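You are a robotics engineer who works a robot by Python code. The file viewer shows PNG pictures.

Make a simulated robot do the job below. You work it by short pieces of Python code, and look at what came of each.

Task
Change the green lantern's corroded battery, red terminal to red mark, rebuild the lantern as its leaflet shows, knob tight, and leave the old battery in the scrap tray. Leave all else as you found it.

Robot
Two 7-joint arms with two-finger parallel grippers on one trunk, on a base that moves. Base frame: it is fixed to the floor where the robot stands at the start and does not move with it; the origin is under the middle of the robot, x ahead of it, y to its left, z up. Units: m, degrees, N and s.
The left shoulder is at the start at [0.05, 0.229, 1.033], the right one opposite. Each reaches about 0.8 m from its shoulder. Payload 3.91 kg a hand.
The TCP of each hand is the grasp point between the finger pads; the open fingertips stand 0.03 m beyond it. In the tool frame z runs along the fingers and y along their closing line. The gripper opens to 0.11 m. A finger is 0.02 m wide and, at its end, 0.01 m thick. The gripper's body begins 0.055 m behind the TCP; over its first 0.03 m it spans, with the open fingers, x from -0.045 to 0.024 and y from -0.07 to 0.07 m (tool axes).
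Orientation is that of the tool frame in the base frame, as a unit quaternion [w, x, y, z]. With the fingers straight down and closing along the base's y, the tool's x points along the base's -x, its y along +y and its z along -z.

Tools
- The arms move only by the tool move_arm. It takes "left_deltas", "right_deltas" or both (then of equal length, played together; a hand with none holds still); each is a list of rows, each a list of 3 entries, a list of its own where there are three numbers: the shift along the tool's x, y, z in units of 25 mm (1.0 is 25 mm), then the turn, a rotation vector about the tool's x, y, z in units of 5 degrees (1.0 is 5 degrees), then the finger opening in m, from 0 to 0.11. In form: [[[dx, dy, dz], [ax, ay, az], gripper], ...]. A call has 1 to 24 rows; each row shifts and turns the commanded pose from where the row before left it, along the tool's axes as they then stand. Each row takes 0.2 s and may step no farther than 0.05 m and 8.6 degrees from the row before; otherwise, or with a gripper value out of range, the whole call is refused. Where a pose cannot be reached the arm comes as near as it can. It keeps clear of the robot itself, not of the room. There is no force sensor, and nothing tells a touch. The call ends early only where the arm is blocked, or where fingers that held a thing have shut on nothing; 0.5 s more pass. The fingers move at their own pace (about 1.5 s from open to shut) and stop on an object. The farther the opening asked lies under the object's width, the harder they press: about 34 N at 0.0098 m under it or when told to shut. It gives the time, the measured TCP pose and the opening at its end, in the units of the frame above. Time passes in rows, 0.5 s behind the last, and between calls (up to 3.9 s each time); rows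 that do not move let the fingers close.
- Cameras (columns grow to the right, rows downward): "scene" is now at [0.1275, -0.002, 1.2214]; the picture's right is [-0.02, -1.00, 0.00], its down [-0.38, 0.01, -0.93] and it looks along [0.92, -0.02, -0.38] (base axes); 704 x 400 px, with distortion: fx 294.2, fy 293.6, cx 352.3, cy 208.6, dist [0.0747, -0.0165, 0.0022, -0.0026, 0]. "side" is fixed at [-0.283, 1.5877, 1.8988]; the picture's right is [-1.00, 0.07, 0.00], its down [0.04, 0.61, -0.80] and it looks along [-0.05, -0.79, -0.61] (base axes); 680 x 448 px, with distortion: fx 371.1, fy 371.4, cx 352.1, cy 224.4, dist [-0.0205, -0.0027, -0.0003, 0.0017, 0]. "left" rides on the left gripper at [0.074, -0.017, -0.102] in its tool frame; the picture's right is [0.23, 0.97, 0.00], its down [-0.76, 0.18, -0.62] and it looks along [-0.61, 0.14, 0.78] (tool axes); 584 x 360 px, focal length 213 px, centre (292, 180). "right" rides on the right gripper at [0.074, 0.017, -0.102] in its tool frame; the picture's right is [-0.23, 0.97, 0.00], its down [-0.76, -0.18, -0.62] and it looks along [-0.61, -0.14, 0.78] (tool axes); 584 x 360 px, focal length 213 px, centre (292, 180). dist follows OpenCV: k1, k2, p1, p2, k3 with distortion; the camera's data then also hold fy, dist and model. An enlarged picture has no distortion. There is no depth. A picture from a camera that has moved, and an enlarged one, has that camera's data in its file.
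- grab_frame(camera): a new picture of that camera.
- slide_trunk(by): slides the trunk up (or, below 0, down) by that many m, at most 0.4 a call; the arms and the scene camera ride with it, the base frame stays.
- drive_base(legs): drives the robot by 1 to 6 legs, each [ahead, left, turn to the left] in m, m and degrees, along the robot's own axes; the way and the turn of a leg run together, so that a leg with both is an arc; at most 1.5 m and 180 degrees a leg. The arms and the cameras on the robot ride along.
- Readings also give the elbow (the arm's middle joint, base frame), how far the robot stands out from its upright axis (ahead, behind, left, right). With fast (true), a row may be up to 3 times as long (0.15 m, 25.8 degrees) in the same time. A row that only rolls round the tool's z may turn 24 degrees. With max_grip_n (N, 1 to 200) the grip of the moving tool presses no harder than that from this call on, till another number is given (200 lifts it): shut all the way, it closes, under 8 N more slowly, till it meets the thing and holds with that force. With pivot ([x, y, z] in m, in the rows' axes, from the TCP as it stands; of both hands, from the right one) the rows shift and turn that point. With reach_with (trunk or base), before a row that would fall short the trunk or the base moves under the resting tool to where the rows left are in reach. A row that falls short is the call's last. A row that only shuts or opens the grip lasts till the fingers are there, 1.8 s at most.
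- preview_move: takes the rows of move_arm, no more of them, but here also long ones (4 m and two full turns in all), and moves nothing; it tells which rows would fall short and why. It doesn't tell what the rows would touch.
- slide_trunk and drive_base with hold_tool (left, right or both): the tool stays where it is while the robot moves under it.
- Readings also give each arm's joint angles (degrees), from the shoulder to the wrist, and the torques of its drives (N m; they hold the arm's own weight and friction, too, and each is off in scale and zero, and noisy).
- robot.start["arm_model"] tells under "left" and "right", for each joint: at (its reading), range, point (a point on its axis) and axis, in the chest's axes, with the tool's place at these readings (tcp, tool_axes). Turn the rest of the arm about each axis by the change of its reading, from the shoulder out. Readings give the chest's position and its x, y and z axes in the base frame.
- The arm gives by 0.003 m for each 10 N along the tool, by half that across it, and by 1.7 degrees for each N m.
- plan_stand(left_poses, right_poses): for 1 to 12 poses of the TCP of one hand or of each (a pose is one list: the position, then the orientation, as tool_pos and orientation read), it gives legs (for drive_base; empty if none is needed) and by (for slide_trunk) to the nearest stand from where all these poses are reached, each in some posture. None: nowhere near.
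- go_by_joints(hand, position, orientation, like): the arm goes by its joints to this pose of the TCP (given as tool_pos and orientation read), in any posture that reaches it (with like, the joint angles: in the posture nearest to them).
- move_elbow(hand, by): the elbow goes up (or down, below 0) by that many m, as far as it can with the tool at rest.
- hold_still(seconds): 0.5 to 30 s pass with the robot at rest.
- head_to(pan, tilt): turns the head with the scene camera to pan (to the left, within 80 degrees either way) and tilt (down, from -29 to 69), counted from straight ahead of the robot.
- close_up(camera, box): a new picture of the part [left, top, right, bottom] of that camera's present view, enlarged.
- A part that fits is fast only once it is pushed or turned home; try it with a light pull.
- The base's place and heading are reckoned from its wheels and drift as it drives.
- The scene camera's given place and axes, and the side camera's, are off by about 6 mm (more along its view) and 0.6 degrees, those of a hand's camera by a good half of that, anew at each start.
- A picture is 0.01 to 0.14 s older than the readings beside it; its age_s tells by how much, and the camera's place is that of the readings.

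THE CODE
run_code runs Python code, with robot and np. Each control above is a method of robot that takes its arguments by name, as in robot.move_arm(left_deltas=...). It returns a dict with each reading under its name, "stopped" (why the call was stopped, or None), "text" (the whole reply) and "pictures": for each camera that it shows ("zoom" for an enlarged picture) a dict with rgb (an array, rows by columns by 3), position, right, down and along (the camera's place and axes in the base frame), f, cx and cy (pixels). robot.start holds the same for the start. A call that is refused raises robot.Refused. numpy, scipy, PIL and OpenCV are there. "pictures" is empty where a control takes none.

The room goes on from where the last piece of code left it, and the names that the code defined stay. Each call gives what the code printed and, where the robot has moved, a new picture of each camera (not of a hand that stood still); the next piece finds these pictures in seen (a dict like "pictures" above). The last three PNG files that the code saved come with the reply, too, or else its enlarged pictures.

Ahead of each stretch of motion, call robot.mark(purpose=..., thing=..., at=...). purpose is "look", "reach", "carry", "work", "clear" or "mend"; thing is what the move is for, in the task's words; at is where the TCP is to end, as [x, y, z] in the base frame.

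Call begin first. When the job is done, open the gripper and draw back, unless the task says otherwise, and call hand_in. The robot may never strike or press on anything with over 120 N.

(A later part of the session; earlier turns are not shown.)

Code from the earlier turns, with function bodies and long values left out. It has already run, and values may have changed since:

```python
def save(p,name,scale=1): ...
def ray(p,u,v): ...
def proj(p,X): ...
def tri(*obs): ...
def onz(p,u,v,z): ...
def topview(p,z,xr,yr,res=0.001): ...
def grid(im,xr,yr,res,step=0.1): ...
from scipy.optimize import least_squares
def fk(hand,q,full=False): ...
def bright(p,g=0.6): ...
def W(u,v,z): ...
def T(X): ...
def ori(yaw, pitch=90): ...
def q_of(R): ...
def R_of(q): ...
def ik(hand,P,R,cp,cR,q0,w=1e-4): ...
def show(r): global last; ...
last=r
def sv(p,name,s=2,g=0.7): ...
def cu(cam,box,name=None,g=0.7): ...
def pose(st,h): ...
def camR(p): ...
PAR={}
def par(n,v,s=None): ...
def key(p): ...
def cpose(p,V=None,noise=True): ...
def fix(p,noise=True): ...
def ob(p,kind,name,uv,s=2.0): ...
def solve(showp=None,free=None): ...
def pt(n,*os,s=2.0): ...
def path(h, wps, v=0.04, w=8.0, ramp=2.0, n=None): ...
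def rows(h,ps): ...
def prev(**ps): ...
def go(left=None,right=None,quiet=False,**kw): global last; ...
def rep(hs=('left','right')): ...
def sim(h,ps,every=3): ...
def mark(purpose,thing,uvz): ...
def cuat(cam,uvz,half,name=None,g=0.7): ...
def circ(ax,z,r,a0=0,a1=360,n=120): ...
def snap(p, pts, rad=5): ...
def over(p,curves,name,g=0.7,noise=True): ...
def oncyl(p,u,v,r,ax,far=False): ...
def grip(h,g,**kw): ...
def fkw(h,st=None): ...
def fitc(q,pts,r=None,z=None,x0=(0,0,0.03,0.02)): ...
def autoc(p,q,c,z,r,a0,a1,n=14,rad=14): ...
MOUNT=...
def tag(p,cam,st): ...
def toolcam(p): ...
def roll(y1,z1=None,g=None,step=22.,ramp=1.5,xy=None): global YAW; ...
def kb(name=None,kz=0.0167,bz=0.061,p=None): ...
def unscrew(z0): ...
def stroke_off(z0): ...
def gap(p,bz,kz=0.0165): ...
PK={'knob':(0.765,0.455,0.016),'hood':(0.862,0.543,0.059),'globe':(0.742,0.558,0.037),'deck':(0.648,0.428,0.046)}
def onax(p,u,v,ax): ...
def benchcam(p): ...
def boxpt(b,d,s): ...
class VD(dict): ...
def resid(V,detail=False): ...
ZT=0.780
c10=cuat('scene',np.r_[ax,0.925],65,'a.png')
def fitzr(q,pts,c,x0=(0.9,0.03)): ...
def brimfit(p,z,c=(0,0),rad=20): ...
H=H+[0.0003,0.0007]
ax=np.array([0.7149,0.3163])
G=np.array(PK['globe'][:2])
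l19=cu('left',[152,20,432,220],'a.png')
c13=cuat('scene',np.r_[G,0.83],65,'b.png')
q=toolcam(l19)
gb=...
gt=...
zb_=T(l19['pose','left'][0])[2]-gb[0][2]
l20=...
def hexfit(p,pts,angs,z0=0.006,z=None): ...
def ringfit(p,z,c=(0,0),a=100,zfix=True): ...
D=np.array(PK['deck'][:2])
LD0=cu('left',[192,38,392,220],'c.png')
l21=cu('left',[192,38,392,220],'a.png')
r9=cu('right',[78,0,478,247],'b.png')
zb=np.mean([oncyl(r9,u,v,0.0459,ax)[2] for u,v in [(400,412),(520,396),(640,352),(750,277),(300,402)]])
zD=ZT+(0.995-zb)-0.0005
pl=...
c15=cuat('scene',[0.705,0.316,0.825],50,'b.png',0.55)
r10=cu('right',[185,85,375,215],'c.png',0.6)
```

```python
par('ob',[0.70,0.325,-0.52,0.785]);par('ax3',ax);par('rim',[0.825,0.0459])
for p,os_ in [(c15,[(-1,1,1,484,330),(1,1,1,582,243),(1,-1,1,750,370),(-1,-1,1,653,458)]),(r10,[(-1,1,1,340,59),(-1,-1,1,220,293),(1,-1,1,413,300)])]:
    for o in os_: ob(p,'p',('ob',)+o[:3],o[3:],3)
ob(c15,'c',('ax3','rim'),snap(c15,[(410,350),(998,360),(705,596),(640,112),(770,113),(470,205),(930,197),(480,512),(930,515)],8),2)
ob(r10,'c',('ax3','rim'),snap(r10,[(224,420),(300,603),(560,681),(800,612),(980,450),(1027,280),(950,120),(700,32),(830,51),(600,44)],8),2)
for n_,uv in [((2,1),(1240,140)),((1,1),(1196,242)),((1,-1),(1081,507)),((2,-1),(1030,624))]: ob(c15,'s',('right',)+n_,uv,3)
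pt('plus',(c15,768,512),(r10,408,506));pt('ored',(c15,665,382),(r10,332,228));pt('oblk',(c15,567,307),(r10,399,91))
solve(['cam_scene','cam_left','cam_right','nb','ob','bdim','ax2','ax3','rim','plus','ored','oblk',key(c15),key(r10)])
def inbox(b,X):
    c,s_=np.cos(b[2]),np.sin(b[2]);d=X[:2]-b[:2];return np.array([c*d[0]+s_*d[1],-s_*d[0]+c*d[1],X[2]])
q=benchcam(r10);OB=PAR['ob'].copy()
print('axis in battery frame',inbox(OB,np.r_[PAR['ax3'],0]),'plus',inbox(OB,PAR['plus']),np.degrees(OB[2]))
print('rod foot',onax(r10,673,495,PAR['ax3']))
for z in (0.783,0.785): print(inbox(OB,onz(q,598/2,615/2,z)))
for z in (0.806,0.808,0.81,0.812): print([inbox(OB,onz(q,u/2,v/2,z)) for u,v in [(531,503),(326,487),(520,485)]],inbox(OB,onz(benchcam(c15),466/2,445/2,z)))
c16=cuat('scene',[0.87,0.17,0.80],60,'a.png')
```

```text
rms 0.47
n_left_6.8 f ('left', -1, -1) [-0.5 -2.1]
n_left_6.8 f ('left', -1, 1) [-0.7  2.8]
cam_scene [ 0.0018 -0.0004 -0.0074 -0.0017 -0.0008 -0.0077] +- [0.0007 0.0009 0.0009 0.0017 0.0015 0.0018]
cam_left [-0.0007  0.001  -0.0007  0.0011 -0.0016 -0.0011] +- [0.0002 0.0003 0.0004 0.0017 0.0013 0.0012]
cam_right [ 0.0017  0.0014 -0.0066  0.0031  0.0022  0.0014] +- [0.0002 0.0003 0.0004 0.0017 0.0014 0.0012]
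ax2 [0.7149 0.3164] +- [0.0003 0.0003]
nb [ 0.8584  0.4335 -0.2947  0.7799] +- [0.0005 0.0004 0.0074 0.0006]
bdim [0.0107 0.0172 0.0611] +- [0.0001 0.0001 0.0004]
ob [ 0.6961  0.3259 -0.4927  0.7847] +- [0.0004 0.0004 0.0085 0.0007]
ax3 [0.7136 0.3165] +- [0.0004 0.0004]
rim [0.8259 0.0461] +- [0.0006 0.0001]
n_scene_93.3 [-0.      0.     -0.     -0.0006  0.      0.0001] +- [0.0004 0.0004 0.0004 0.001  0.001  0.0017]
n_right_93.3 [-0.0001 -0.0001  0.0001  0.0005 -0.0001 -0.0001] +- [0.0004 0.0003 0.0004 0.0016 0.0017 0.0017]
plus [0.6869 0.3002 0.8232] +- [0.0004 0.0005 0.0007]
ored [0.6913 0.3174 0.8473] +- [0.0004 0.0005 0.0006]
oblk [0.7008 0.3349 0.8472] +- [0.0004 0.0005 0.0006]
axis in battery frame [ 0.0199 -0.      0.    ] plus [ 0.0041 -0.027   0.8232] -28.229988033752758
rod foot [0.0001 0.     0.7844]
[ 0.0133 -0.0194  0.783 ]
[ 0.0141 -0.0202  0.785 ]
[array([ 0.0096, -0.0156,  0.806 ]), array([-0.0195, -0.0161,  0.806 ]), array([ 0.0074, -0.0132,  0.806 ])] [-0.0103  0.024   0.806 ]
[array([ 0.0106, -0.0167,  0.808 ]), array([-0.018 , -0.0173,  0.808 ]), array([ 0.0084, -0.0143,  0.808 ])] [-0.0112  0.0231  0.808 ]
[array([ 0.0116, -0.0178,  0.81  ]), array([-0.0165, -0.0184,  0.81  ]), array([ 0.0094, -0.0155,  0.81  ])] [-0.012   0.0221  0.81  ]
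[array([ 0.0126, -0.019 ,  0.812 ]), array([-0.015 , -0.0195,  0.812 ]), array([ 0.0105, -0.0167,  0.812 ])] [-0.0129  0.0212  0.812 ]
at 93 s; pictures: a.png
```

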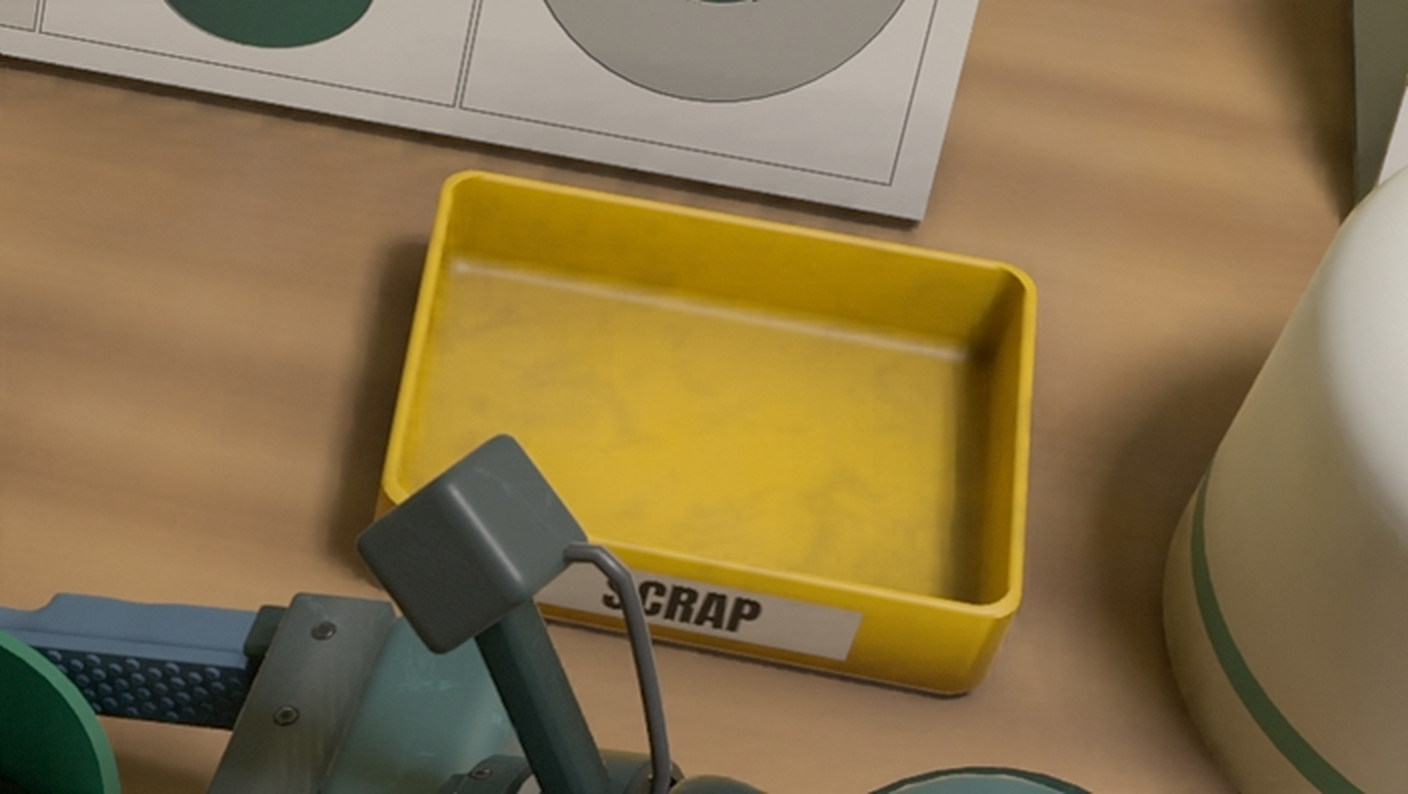

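```python
def boxcloud(lo,hi,st=0.005):
    g=[np.linspace(a_,b_,max(2,int(np.ceil((b_-a_)/st))+1)) for a_,b_ in zip(lo,hi)];X=np.stack(np.meshgrid(*g,indexing='ij'),-1).reshape(-1,3)
    return X[((X==np.array(lo))|(X==np.array(hi))).any(1)]
def cylcloud(r,z0,z1):
    t=np.linspace(0,2*np.pi,36);return np.array([[r*np.cos(a_),r*np.sin(a_),z] for a_ in t for z in np.arange(z0,z1+1e-6,0.005)])
def handparts(h,g):
    mp,mR=MOUNT[h];w=max(0.058,g/2+0.016)
    return {'body':boxcloud((-.024,-w,-.11),(.024,w,-.055)),'box':boxcloud((-.046,-.025,-.12),(-.024,.025,-.075)),'flange':cylcloud(.039,-.15,-.11),'wrist':cylcloud(.046,-.235,-.15),
      'cam':boxcloud((-.014,-.014,-.03),(.014,.014,0.001))@mR.T+mp,'stalk':boxcloud((.03,min(0,mp[1]*1.3),-.15),(.09,max(0,mp[1]*1.3),-.115)),
      'fing':np.r_[boxcloud((-.01,g/2,.01),(.01,g/2+.011,.03)),boxcloud((-.01,-g/2-.011,.01),(.01,-g/2,.03)),boxcloud((-.011,g/2,-.055),(.011,g/2+.016,.01)),boxcloud((-.011,-g/2-.016,-.055),(.011,-g/2,.01))]}
from scipy.spatial import cKDTree
Pr,Rr=pose(last,'right');RC=T(np.concatenate(list(handparts('right',0.091).values()))@Rr.T+Pr);RTREE=cKDTree(RC)
hp_=handparts('right',0.091);over(c10,[hp_[k]@Rr.T+Pr for k in('cam','body')],'a.png')
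def sdcyl(X,c,r,z1):
    a_=np.linalg.norm(X[:,:2]-c,axis=1)-r;b_=X[:,2]-z1;return np.where((a_>0)&(b_>0),np.hypot(a_,b_),np.maximum(a_,b_))
ax=PAR['ax3'].copy();NB=PAR['nb'].copy()
OBST={'rod':lambda X:sdcyl(X,ax,.003,.986),'tower':lambda X:sdcyl(X,D,.012,.892),'deck':lambda X:sdcyl(X,D,.046,.815),'globe':lambda X:sdcyl(X,G,.037,.871),'hood':lambda X:sdcyl(X,H,.059,.813),
 'right':lambda X:RTREE.query(X[::2])[0],'blender':lambda X:sdcyl(X,np.array([.87,-.025]),.1,.89),'leaflet':lambda X:(0.953-X[:,0])*0.88+(X[:,2]-.78)*0.42}
def clear(ps,g=None,extra=None,skip=(),thr=0.04):
    best={};q=np.array(last['left_joint angles']);cp=np.array(last['chest position']);cR=np.array(last['chest axes']).T
    for i,(p,r,gg) in enumerate(ps):
        parts={k:T(v@r.T+p) for k,v in {**handparts('left',g or gg),**(extra or {})}.items()}
        q,_=ik('left',p,r,cp,cR,q);pts=fk('left',q,True)[2];fa=T(cp+np.linspace(pts[3],pts[5],30)@cR.T)
        for o,f in OBST.items():
            if o in skip: continue
            for k,X in list(parts.items())+[('forearm',fa)]:
                d=f(X).min()-(0.048 if k=='forearm' else 0)
                if d<best.get((o,k),(9,))[0]: best[o,k]=(round(float(d),3),i)
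    print({k:v for k,v in sorted(best.items(),key=lambda kv:kv[1]) if v[0]<thr})
PIT=51
def bgrasp(b,dz=0,dx=0,pit=None):
    R=ori(np.degrees(b[2]),pit or PIT);e=np.array([np.cos(b[2]),np.sin(b[2]),0])
    tip=np.r_[b[:2],b[3]+0.049+dz]+e*(0.003+dx)
    return tip-0.03*T(R[:,2]),R
for pit in (48,51,54):
    P_,R_=bgrasp(OB,pit=pit);print(pit);clear([(W(*P_),R_,0.046)])
q=benchcam(c16);print([onz(q,u/2,v/2,0.81) for u,v in[(450,168),(1038,272),(1020,620),(380,505)]],[onz(q,u/2,v/2,0.78) for u,v in[(975,697)]],[onz(q,u/2,v/2,0.783) for u,v in[(448,262),(970,355)]])
TB=np.array([0.872,0.182,np.radians(-62),0.7825])
Pg,Rg=bgrasp(OB);Pt,Rt=bgrasp(TB);Pn,Rn=bgrasp(NB)
print('tray');clear([(W(*Pt),Rt,0.046)],thr=.06);print('new');clear([(W(*Pn),Rn,0.046)])
Pp=bgrasp(OB,0.03,-0.004)[0]
pl=path('left',[(np.r_[D,0.955],None,0.046,0.02),(np.array([0.635,0.385,1.0]),ori(30,72),None,0.04),(Pp+[-0.006,0.003,0.035],Rg,None,0.03),(Pp,None,None,0,0.02)])
clear(pl,g=0.046);sim('left',pl);prev(left=pl)
```

```text
48
{('tower', 'body'): (0.001, 0), ('right', 'fing'): (0.009, 0), ('rod', 'fing'): (0.022, 0), ('tower', 'fing'): (0.028, 0), ('tower', 'box'): (0.03, 0), ('rod', 'cam'): (0.032, 0)}
51
{('tower', 'body'): (0.005, 0), ('right', 'fing'): (0.009, 0), ('rod', 'fing'): (0.022, 0), ('rod', 'cam'): (0.024, 0), ('tower', 'box'): (0.03, 0), ('tower', 'fing'): (0.03, 0), ('rod', 'stalk'): (0.039, 0)}
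54
{('right', 'fing'): (0.009, 0), ('tower', 'body'): (0.01, 0), ('rod', 'cam'): (0.016, 0), ('rod', 'fing'): (0.022, 0), ('tower', 'box'): (0.03, 0), ('rod', 'stalk'): (0.032, 0), ('tower', 'fing'): (0.033, 0)}
[array([0.9167, 0.2331, 0.81  ]), array([0.915 , 0.1046, 0.81  ]), array([0.818 , 0.1055, 0.81  ]), array([0.8177, 0.2346, 0.81  ])] [array([0.8201, 0.107 , 0.78  ])] [array([0.9139, 0.2297, 0.783 ]), array([0.9128, 0.1124, 0.783 ])]
tray
{('rod', 'forearm'): (0.017, 0), ('right', 'body'): (0.034, 0), ('rod', 'wrist'): (0.046, 0), ('right', 'box'): (0.052, 0), ('right', 'fing'): (0.056, 0)}
new
{('hood', 'fing'): (0.02, 0)}
{('tower', 'fing'): (0.011, 0), ('rod', 'fing'): (0.023, 20), ('tower', 'body'): (0.024, 20), ('right', 'fing'): (0.03, 20), ('rod', 'cam'): (0.039, 20)}
0 [0.648 0.428 0.906] [  85.   55. -107.  118. -103.   73.  157.] 0.0 elbow [0.52 0.68 1.19] wrist [0.65 0.43 1.1 ]
3 [0.645 0.42  0.963] [  92.   54. -104.  123.  -99.   81.  150.] 0.0 elbow [0.52 0.68 1.21] wrist [0.64 0.41 1.15]
6 [0.641 0.403 0.98 ] [  95.   50. -106.  127. -104.   84.  137.] 0.0 elbow [0.54 0.66 1.23] wrist [0.62 0.38 1.17]
9 [0.64  0.387 0.987] [  97.   45. -108.  131. -110.   85.  122.] 0.0 elbow [0.56 0.65 1.24] wrist [0.59 0.36 1.17]
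12 [0.648 0.369 0.973] [  96.   46. -113.  135. -125.   78.  109.] 0.0 elbow [0.55 0.65 1.23] wrist [0.57 0.36 1.15]
15 [0.662 0.351 0.944] [  93.   47. -120.  134. -145.   65.   94.] 0.0 elbow [0.55 0.66 1.22] wrist [0.56 0.38 1.1 ]
18 [0.675 0.337 0.906] [  88.   47. -125.  129. -160.   52.   86.] 0.0 elbow [0.55 0.66 1.2 ] wrist [0.57 0.39 1.05]
20 [0.679 0.335 0.887] [  85.   46. -125.  126. -163.   51.   87.] 0.0 elbow [0.55 0.65 1.18] wrist [0.57 0.39 1.03]
every row is in reach
at 93 s; pictures: scene, side, a.png
```

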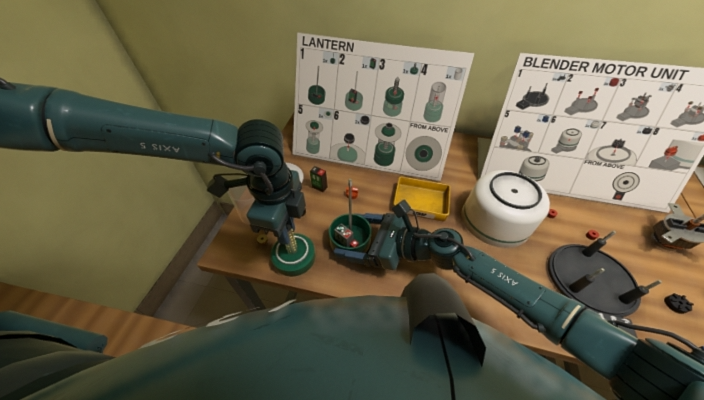

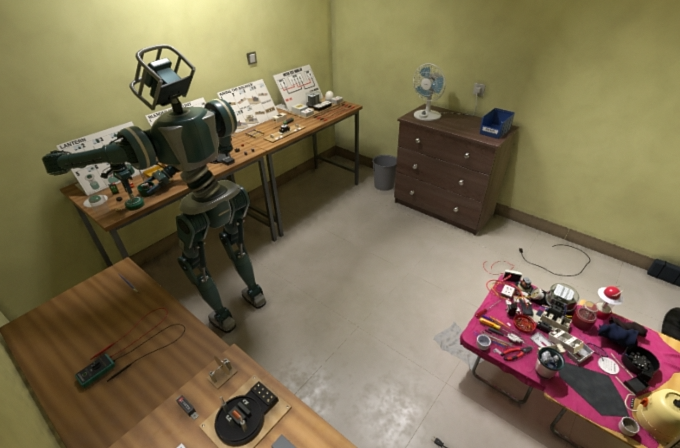

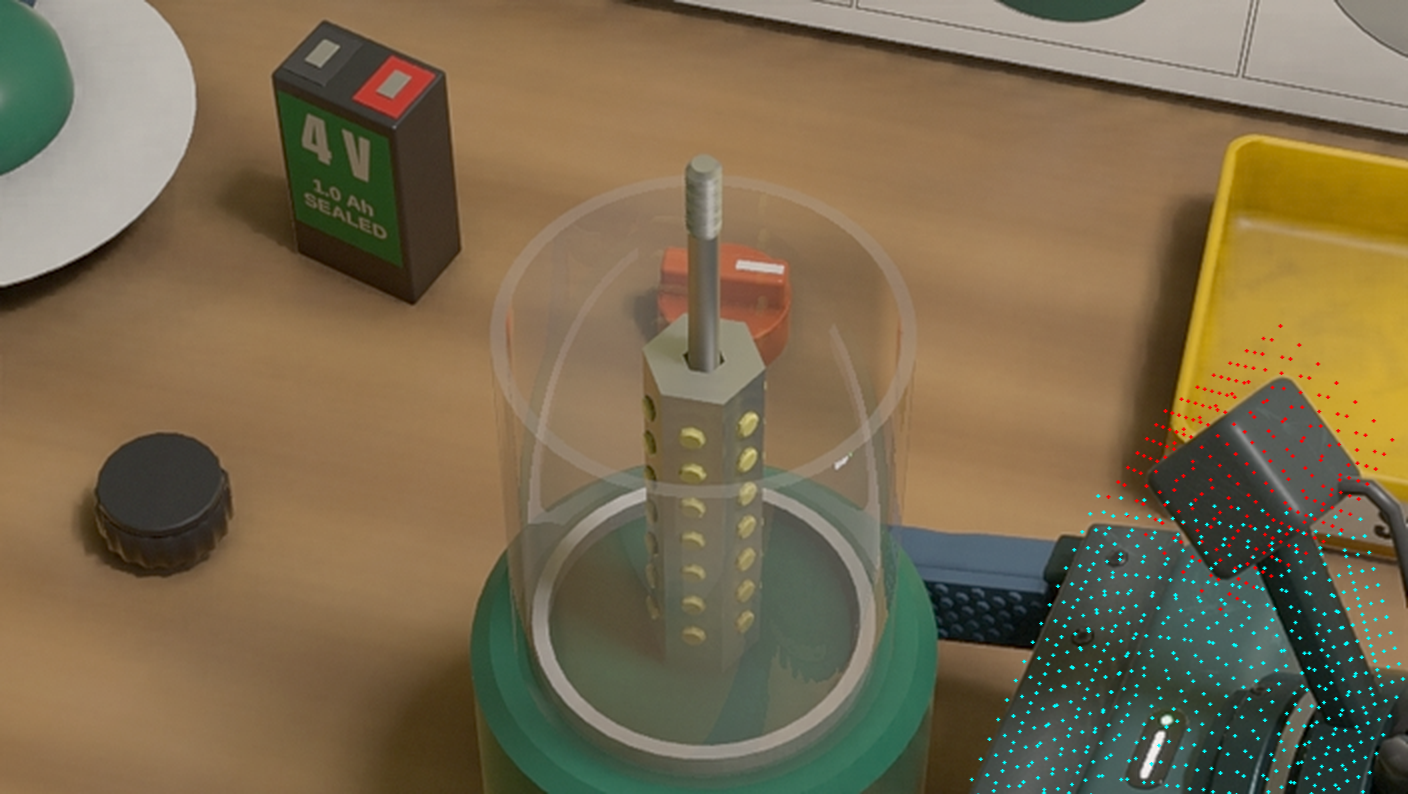

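```python
PIT=54
Pg,Rg=bgrasp(OB);Pp=bgrasp(OB,0.026,-0.002)[0]
wps=[(np.r_[D,0.955],None,0.046,0.02),(np.array([0.650,0.385,0.985]),ori(30,74),None,0.04),(Pp+[-0.004,0.002,0.025],Rg,None,0.03),(Pp,None,None,0,0.02)]
pl=path('left',wps+[(Pg,)]);clear(pl,g=0.046);prev(left=pl)
mark('clear','LED deck',np.r_[D,0.955])
grip('left',0.042)
LD1=cu('left',[192,38,392,220])
mark('reach','old battery',Pg)
go(left=path('left',wps))
l23=cuat('left',[0.70,0.323,0.84],70,'a.png',0.6)
c17=cuat('scene',[0.69,0.34,0.92],90,'b.png')
r11=cu('right',[130,0,380,215],'c.png',0.6)
```

```text
{('right', 'fing'): (0.009, 20), ('tower', 'body'): (0.01, 20), ('tower', 'fing'): (0.011, 0), ('rod', 'cam'): (0.016, 20), ('rod', 'fing'): (0.022, 20), ('tower', 'box'): (0.03, 20), ('rod', 'stalk'): (0.032, 20)}
every row is in reach
t 94.1 left uvz [0.6476 0.4276 0.897 ] err mm [-0.4 -0.4  0.7] deg [-0.16  0.2   0.16] open 0.0417 
    q [83.5, 54.0, -107.4, 117.1, -104.2, 71.8, 157.4] tau [11.18, -0.02, 5.74, 0.64, -0.02, 0.09, 0.03]
t 98.8 left uvz [0.6818 0.3333 0.8833] err mm [ 0.4 -0.5 -0.7] deg [ 0.13 -0.15 -0.1 ] open 0.0445 
    q [83.0, 45.8, -120.2, 124.2, -155.7, 51.5, 80.3] tau [10.78, -0.37, 5.55, 1.09, -0.43, 0.02, 0.07]
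at 99 s; pictures: scene, left, side, a.png, b.png, c.png
```

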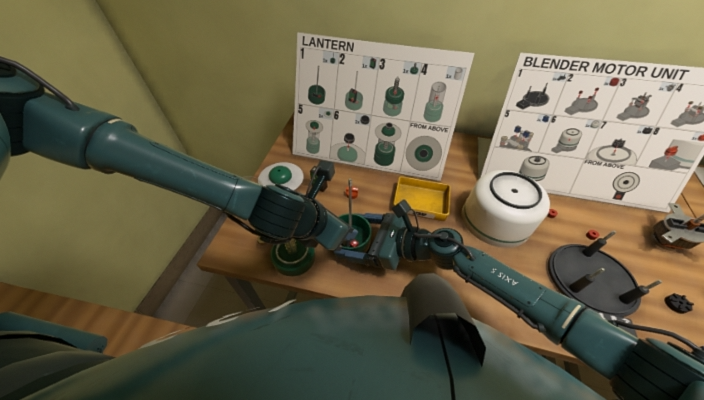

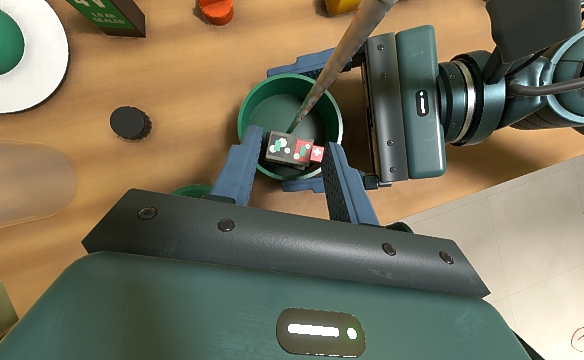

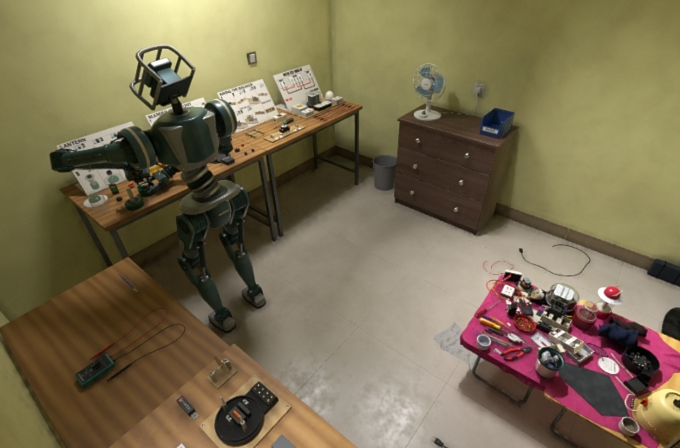

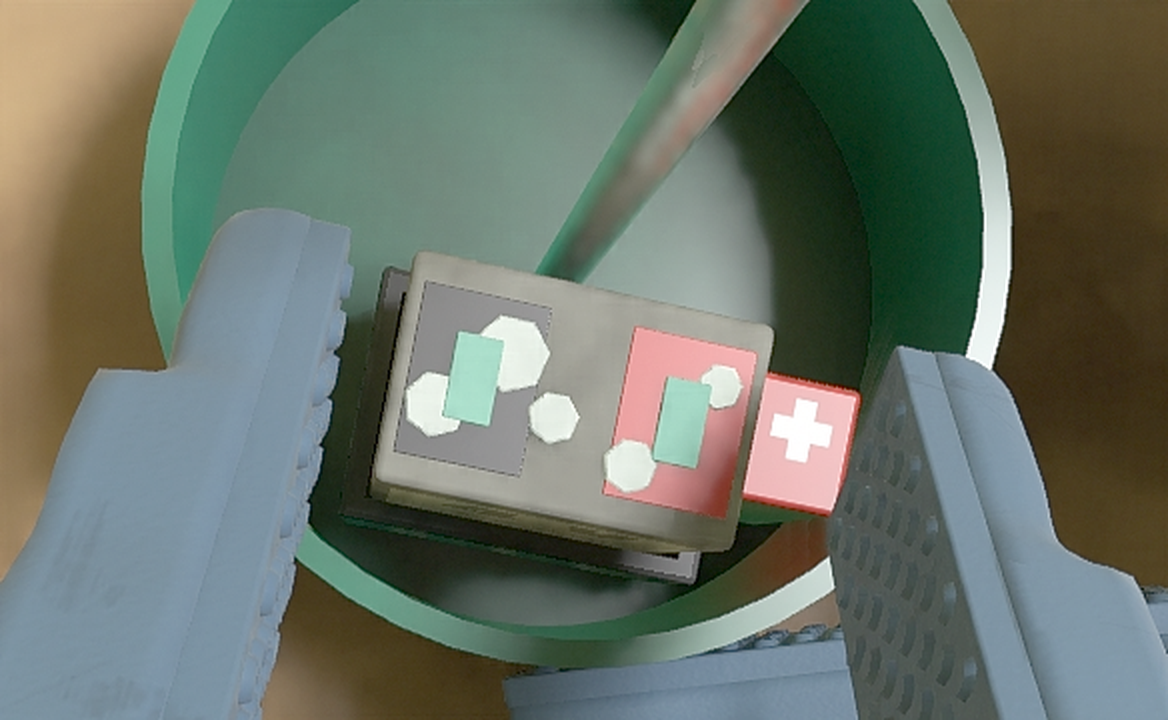

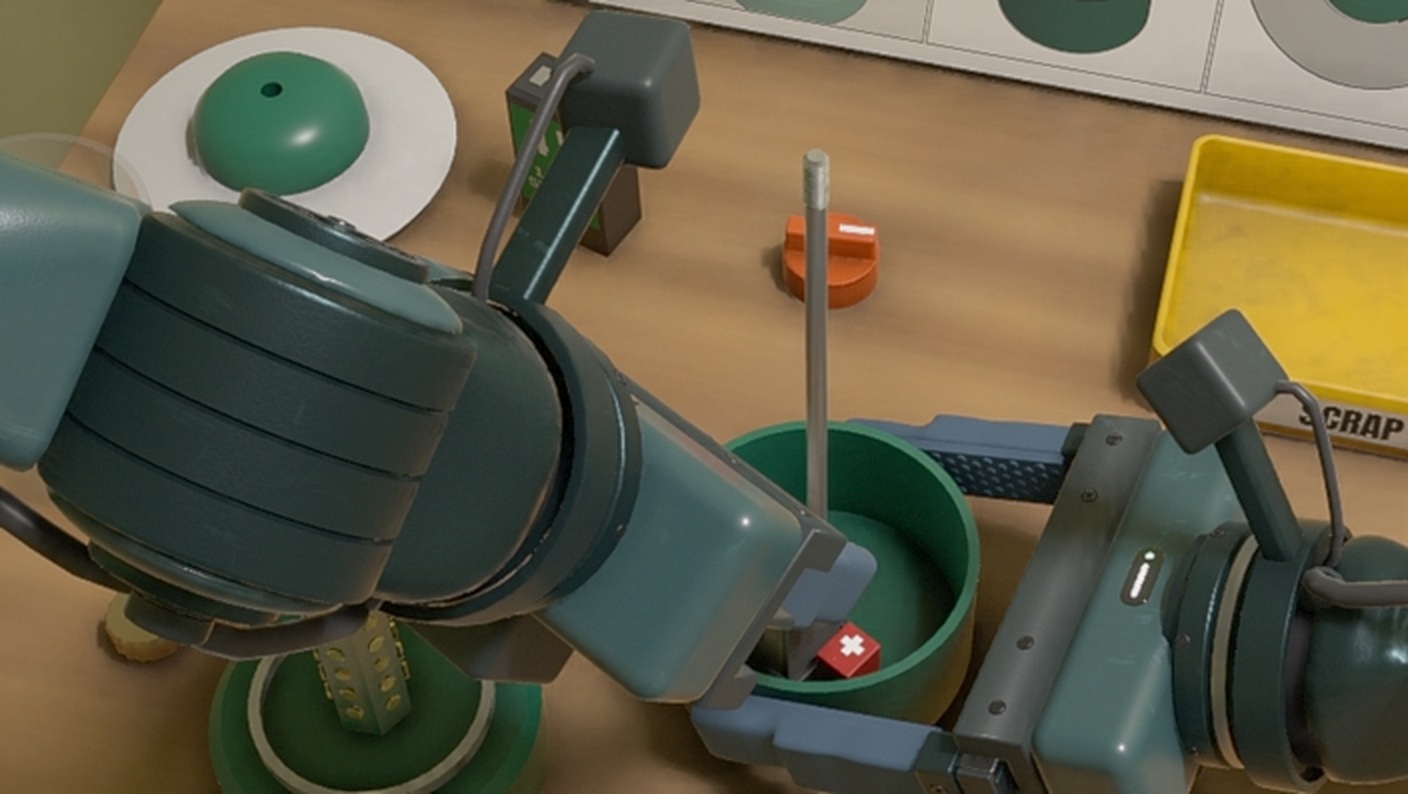

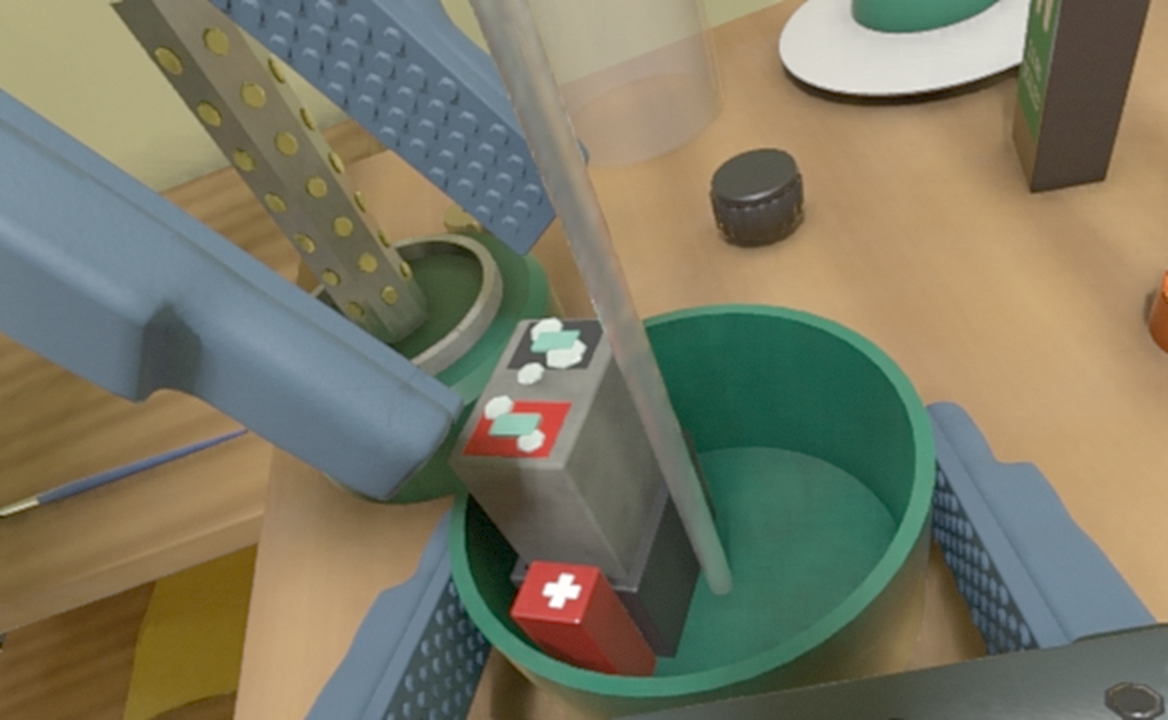

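```python
for o in [(1,1,1,414,250),(1,-1,1,775,326),(-1,-1,1,733,552),(-1,1,1,371,478)]: ob(l23,'p',('ob',)+o[:3],o[3:],3)
pt('plus',(l23,802,429),(r11,561,590),(c17,851,645));pt('ored',(l23,682,422),(r11,515,423));pt('oblk',(l23,474,380),(r11,555,340))
ob(l23,'c',('ax3','rim'),snap(l23,[(141,220),(160,80),(165,352),(340,586),(480,655),(700,645),(800,598),(1012,230),(985,80),(1000,335)],10),2)
ob(r11,'f',('left',-1,-1),(523,255),4);ob(r11,'f',('left',1,1),(464,402),4)
ob(l23,'f',('left',1,-1),(350,228),4);ob(l23,'f',('left',1,1),(897,346),4)
solve(['cam_scene','cam_left','cam_right','nb','ob','bdim','ax2','ax3','rim',key(l23),key(r11)])
OB=PAR['ob'].copy();NB=PAR['nb'].copy();ax=PAR['ax3'].copy();print(np.degrees(OB[2]))
q=benchcam(l23)
print([inbox(OB,onz(q,u/2,v/2,0.8135)) for u,v in [(383,266),(340,515),(696,584),(678,559),(403,292)]])
Pg,Rg=bgrasp(OB)
go(left=path('left',[(Pg,Rg)],v=0.012))
l24=cu('left',[212,80,372,200],'a.png',0.6)
r12=cu('right',[130,0,380,215],'b.png',0.6)
s12=cu('side',[110,160,170,215],'c.png')
```

```text
rms 0.49
n_left_6.8 f ('left', -1, -1) [-0.5 -2.1]
n_left_6.8 f ('left', -1, 1) [-0.5  2.8]
cam_scene [ 0.0017 -0.0008 -0.0078 -0.0025 -0.0003 -0.0076] +- [0.0007 0.0008 0.0009 0.0016 0.0014 0.0017]
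cam_left [-0.0007  0.0012 -0.0007  0.0009 -0.0017 -0.001 ] +- [0.0002 0.0003 0.0004 0.0016 0.0013 0.0012]
cam_right [ 0.0017  0.0017 -0.0066  0.0031  0.0021  0.0016] +- [0.0002 0.0003 0.0004 0.0016 0.0014 0.0012]
ax2 [0.715  0.3163] +- [0.0003 0.0003]
nb [ 0.8585  0.4332 -0.2958  0.7799] +- [0.0005 0.0004 0.0073 0.0006]
bdim [0.0108 0.0173 0.0612] +- [0.0001 0.0001 0.0003]
ob [ 0.6964  0.326  -0.4947  0.7838] +- [0.0003 0.0003 0.0056 0.0006]
ax3 [0.714  0.3164] +- [0.0003 0.0003]
rim [0.8251 0.0461] +- [0.0004 0.0001]
n_left_98.8 [ 0.0002  0.0001 -0.0002 -0.0005  0.0007  0.0003] +- [0.0003 0.0003 0.0003 0.0015 0.0016 0.0017]
n_right_98.8 [ 0.0005  0.0001  0.0002 -0.0003  0.001   0.0003] +- [0.0003 0.0003 0.0004 0.0016 0.0017 0.0017]
-28.34690101095135
[array([0.0139, 0.0206, 0.8135]), array([-0.0139,  0.0203,  0.8135]), array([-0.014 , -0.0205,  0.8135]), array([-0.0116, -0.0179,  0.8135]), array([0.0115, 0.0179, 0.8135])]
t 100.0 left uvz [0.6835 0.3337 0.8572] err mm [-0.   0.7  0.1] deg [ 0.01 -0.06 -0.03] open 0.0445 
    q [78.3, 44.7, -119.8, 120.4, -159.8, 50.0, 81.4] tau [11.15, 0.92, 5.08, 1.56, -0.49, -0.11, 0.01]
at 100 s; pictures: scene, left, side, a.png, b.png, c.png
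```

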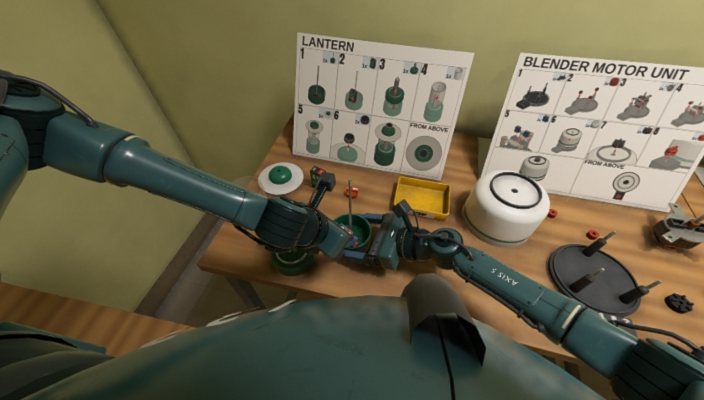

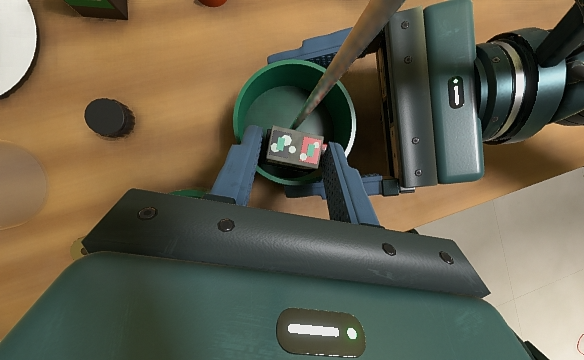

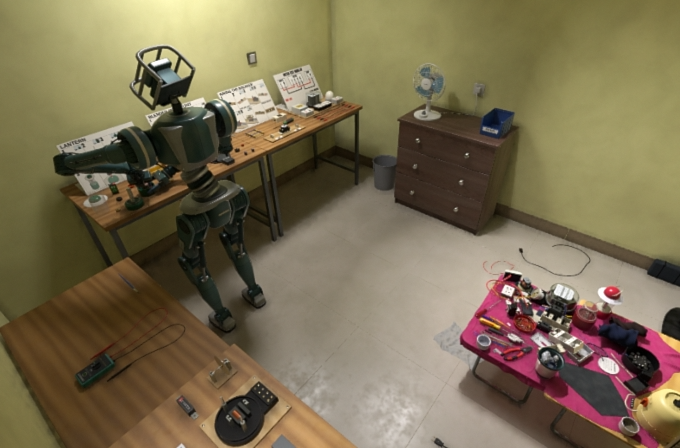

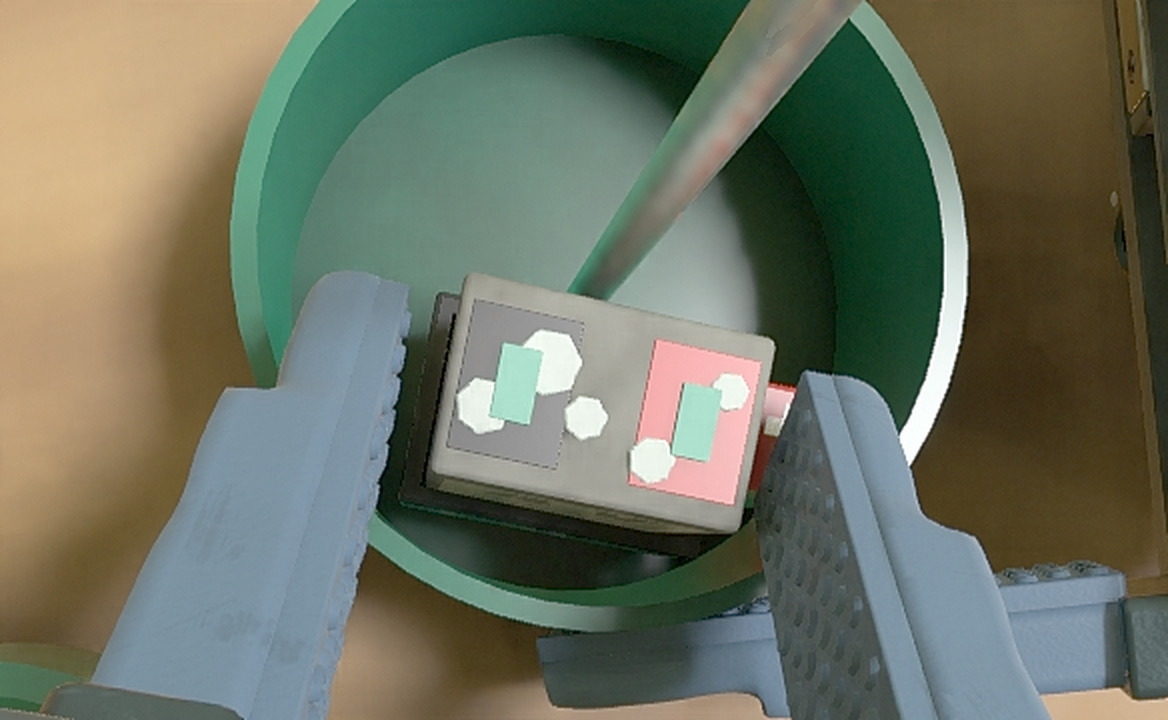

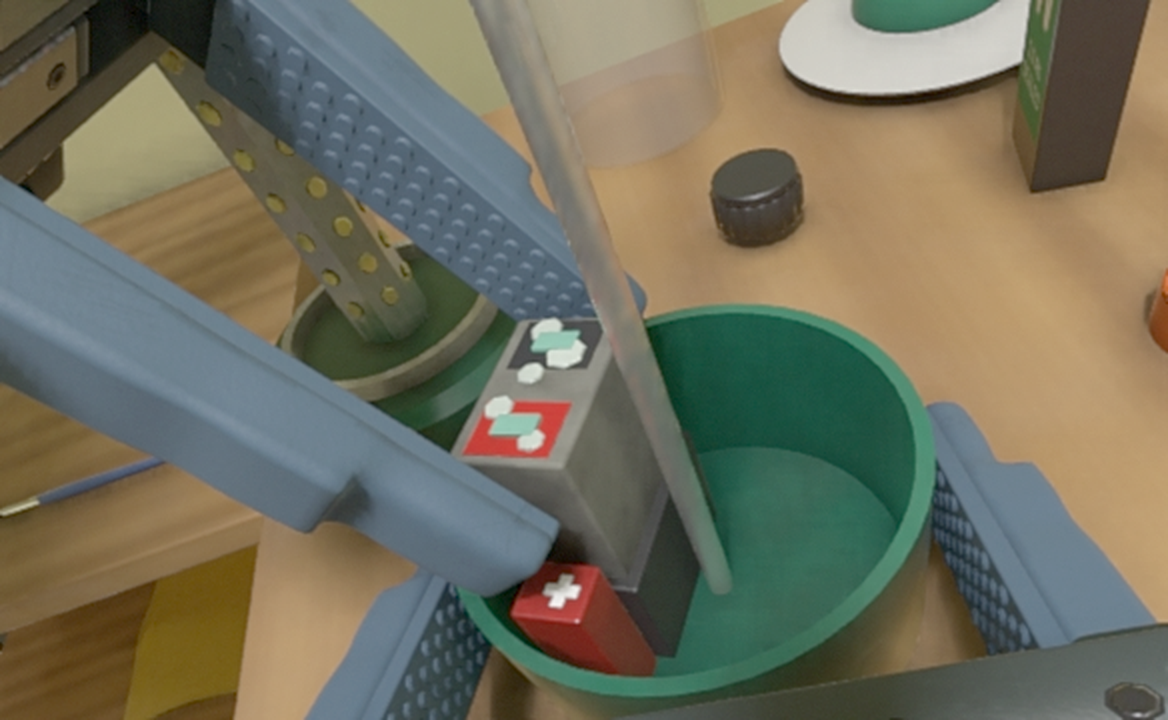

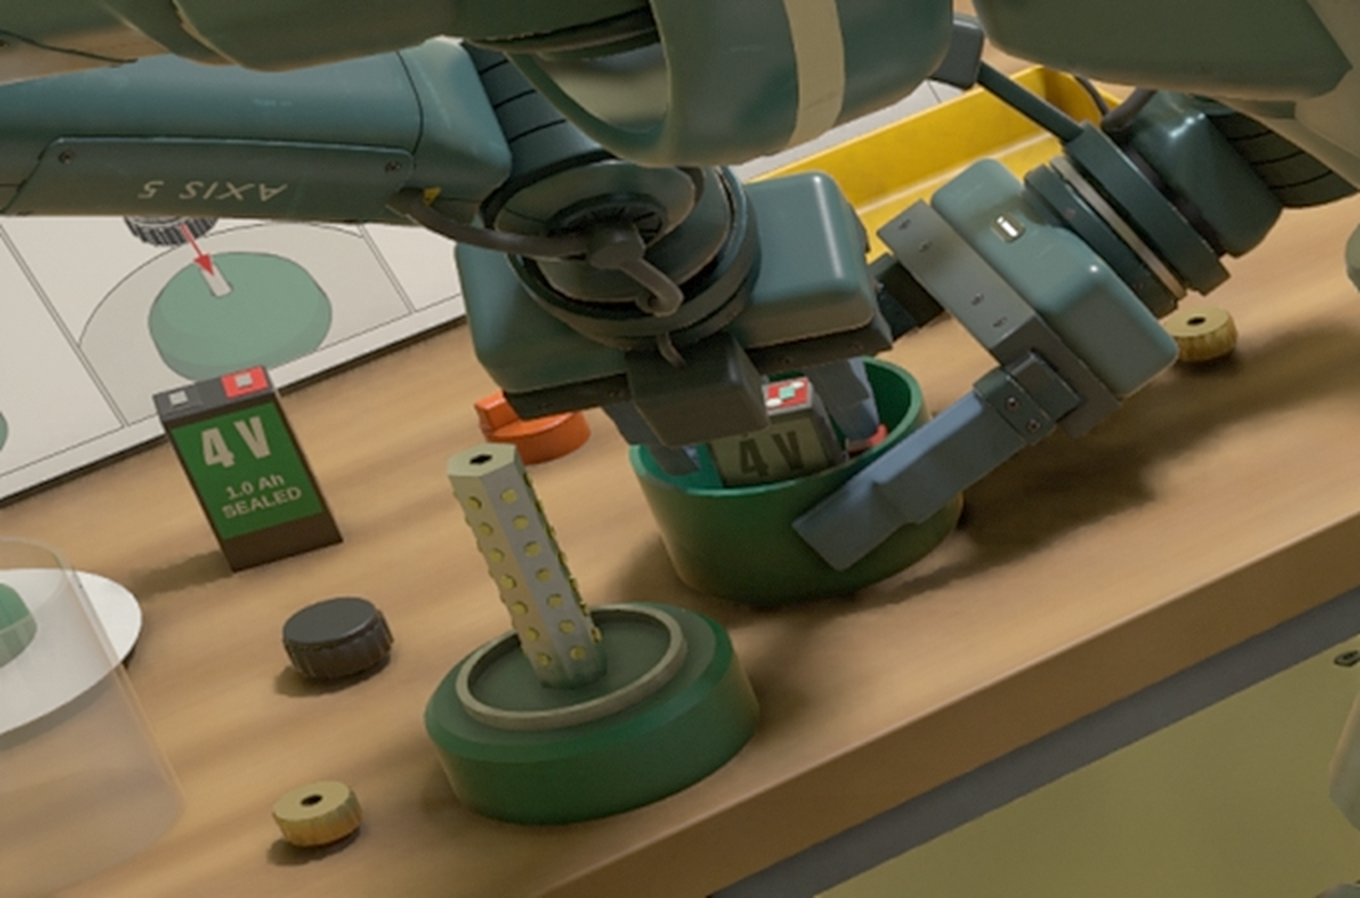

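```python
grip('left',0.0,max_grip_n=28)
LB0=cu('left',[212,80,372,200],'c.png',0.6);RB0=cu('right',[130,0,380,215])
mark('carry','old battery',bgrasp(TB)[0])
go(left=path('left',[(Pg+[0,0,0.036],)],v=0.010))
LB1=cu('left',[212,80,372,200],'a.png',0.6)
RB1=cu('right',[130,0,380,215],'b.png',0.6);rep(['right'])
```

```text
t 101.0 left uvz [0.6835 0.3337 0.8572] err mm [-0.   0.7  0.1] deg [ 0.01 -0.06 -0.03] open 0.0344 
    q [78.3, 44.7, -119.8, 120.4, -159.8, 50.0, 81.3] tau [11.23, 0.29, 5.07, 1.64, -0.46, 0.02, 0.04]
t 102.7 left uvz [0.6825 0.3326 0.893 ] err mm [-1.  -0.3 -0.1] deg [ 0.01 -0.06 -0.03] open 0.0345 
    q [84.0, 46.2, -119.4, 124.8, -153.8, 51.9, 79.2] tau [12.1, 0.45, 5.98, 1.58, -0.49, -0.01, 0.0]
t 102.7 right uvz [0.7112 0.3001 0.8137] err mm [-1.1 -0.1 -0.5] deg [-0.16  0.17 -0.06] open 0.0911 
    q [37.7, 17.8, -72.8, 72.1, -59.4, 26.8, -86.2] tau [12.05, -2.41, 4.21, 5.5, 0.39, 0.04, -0.04]
at 103 s; pictures: scene, left, side, c.png, a.png, b.png
```

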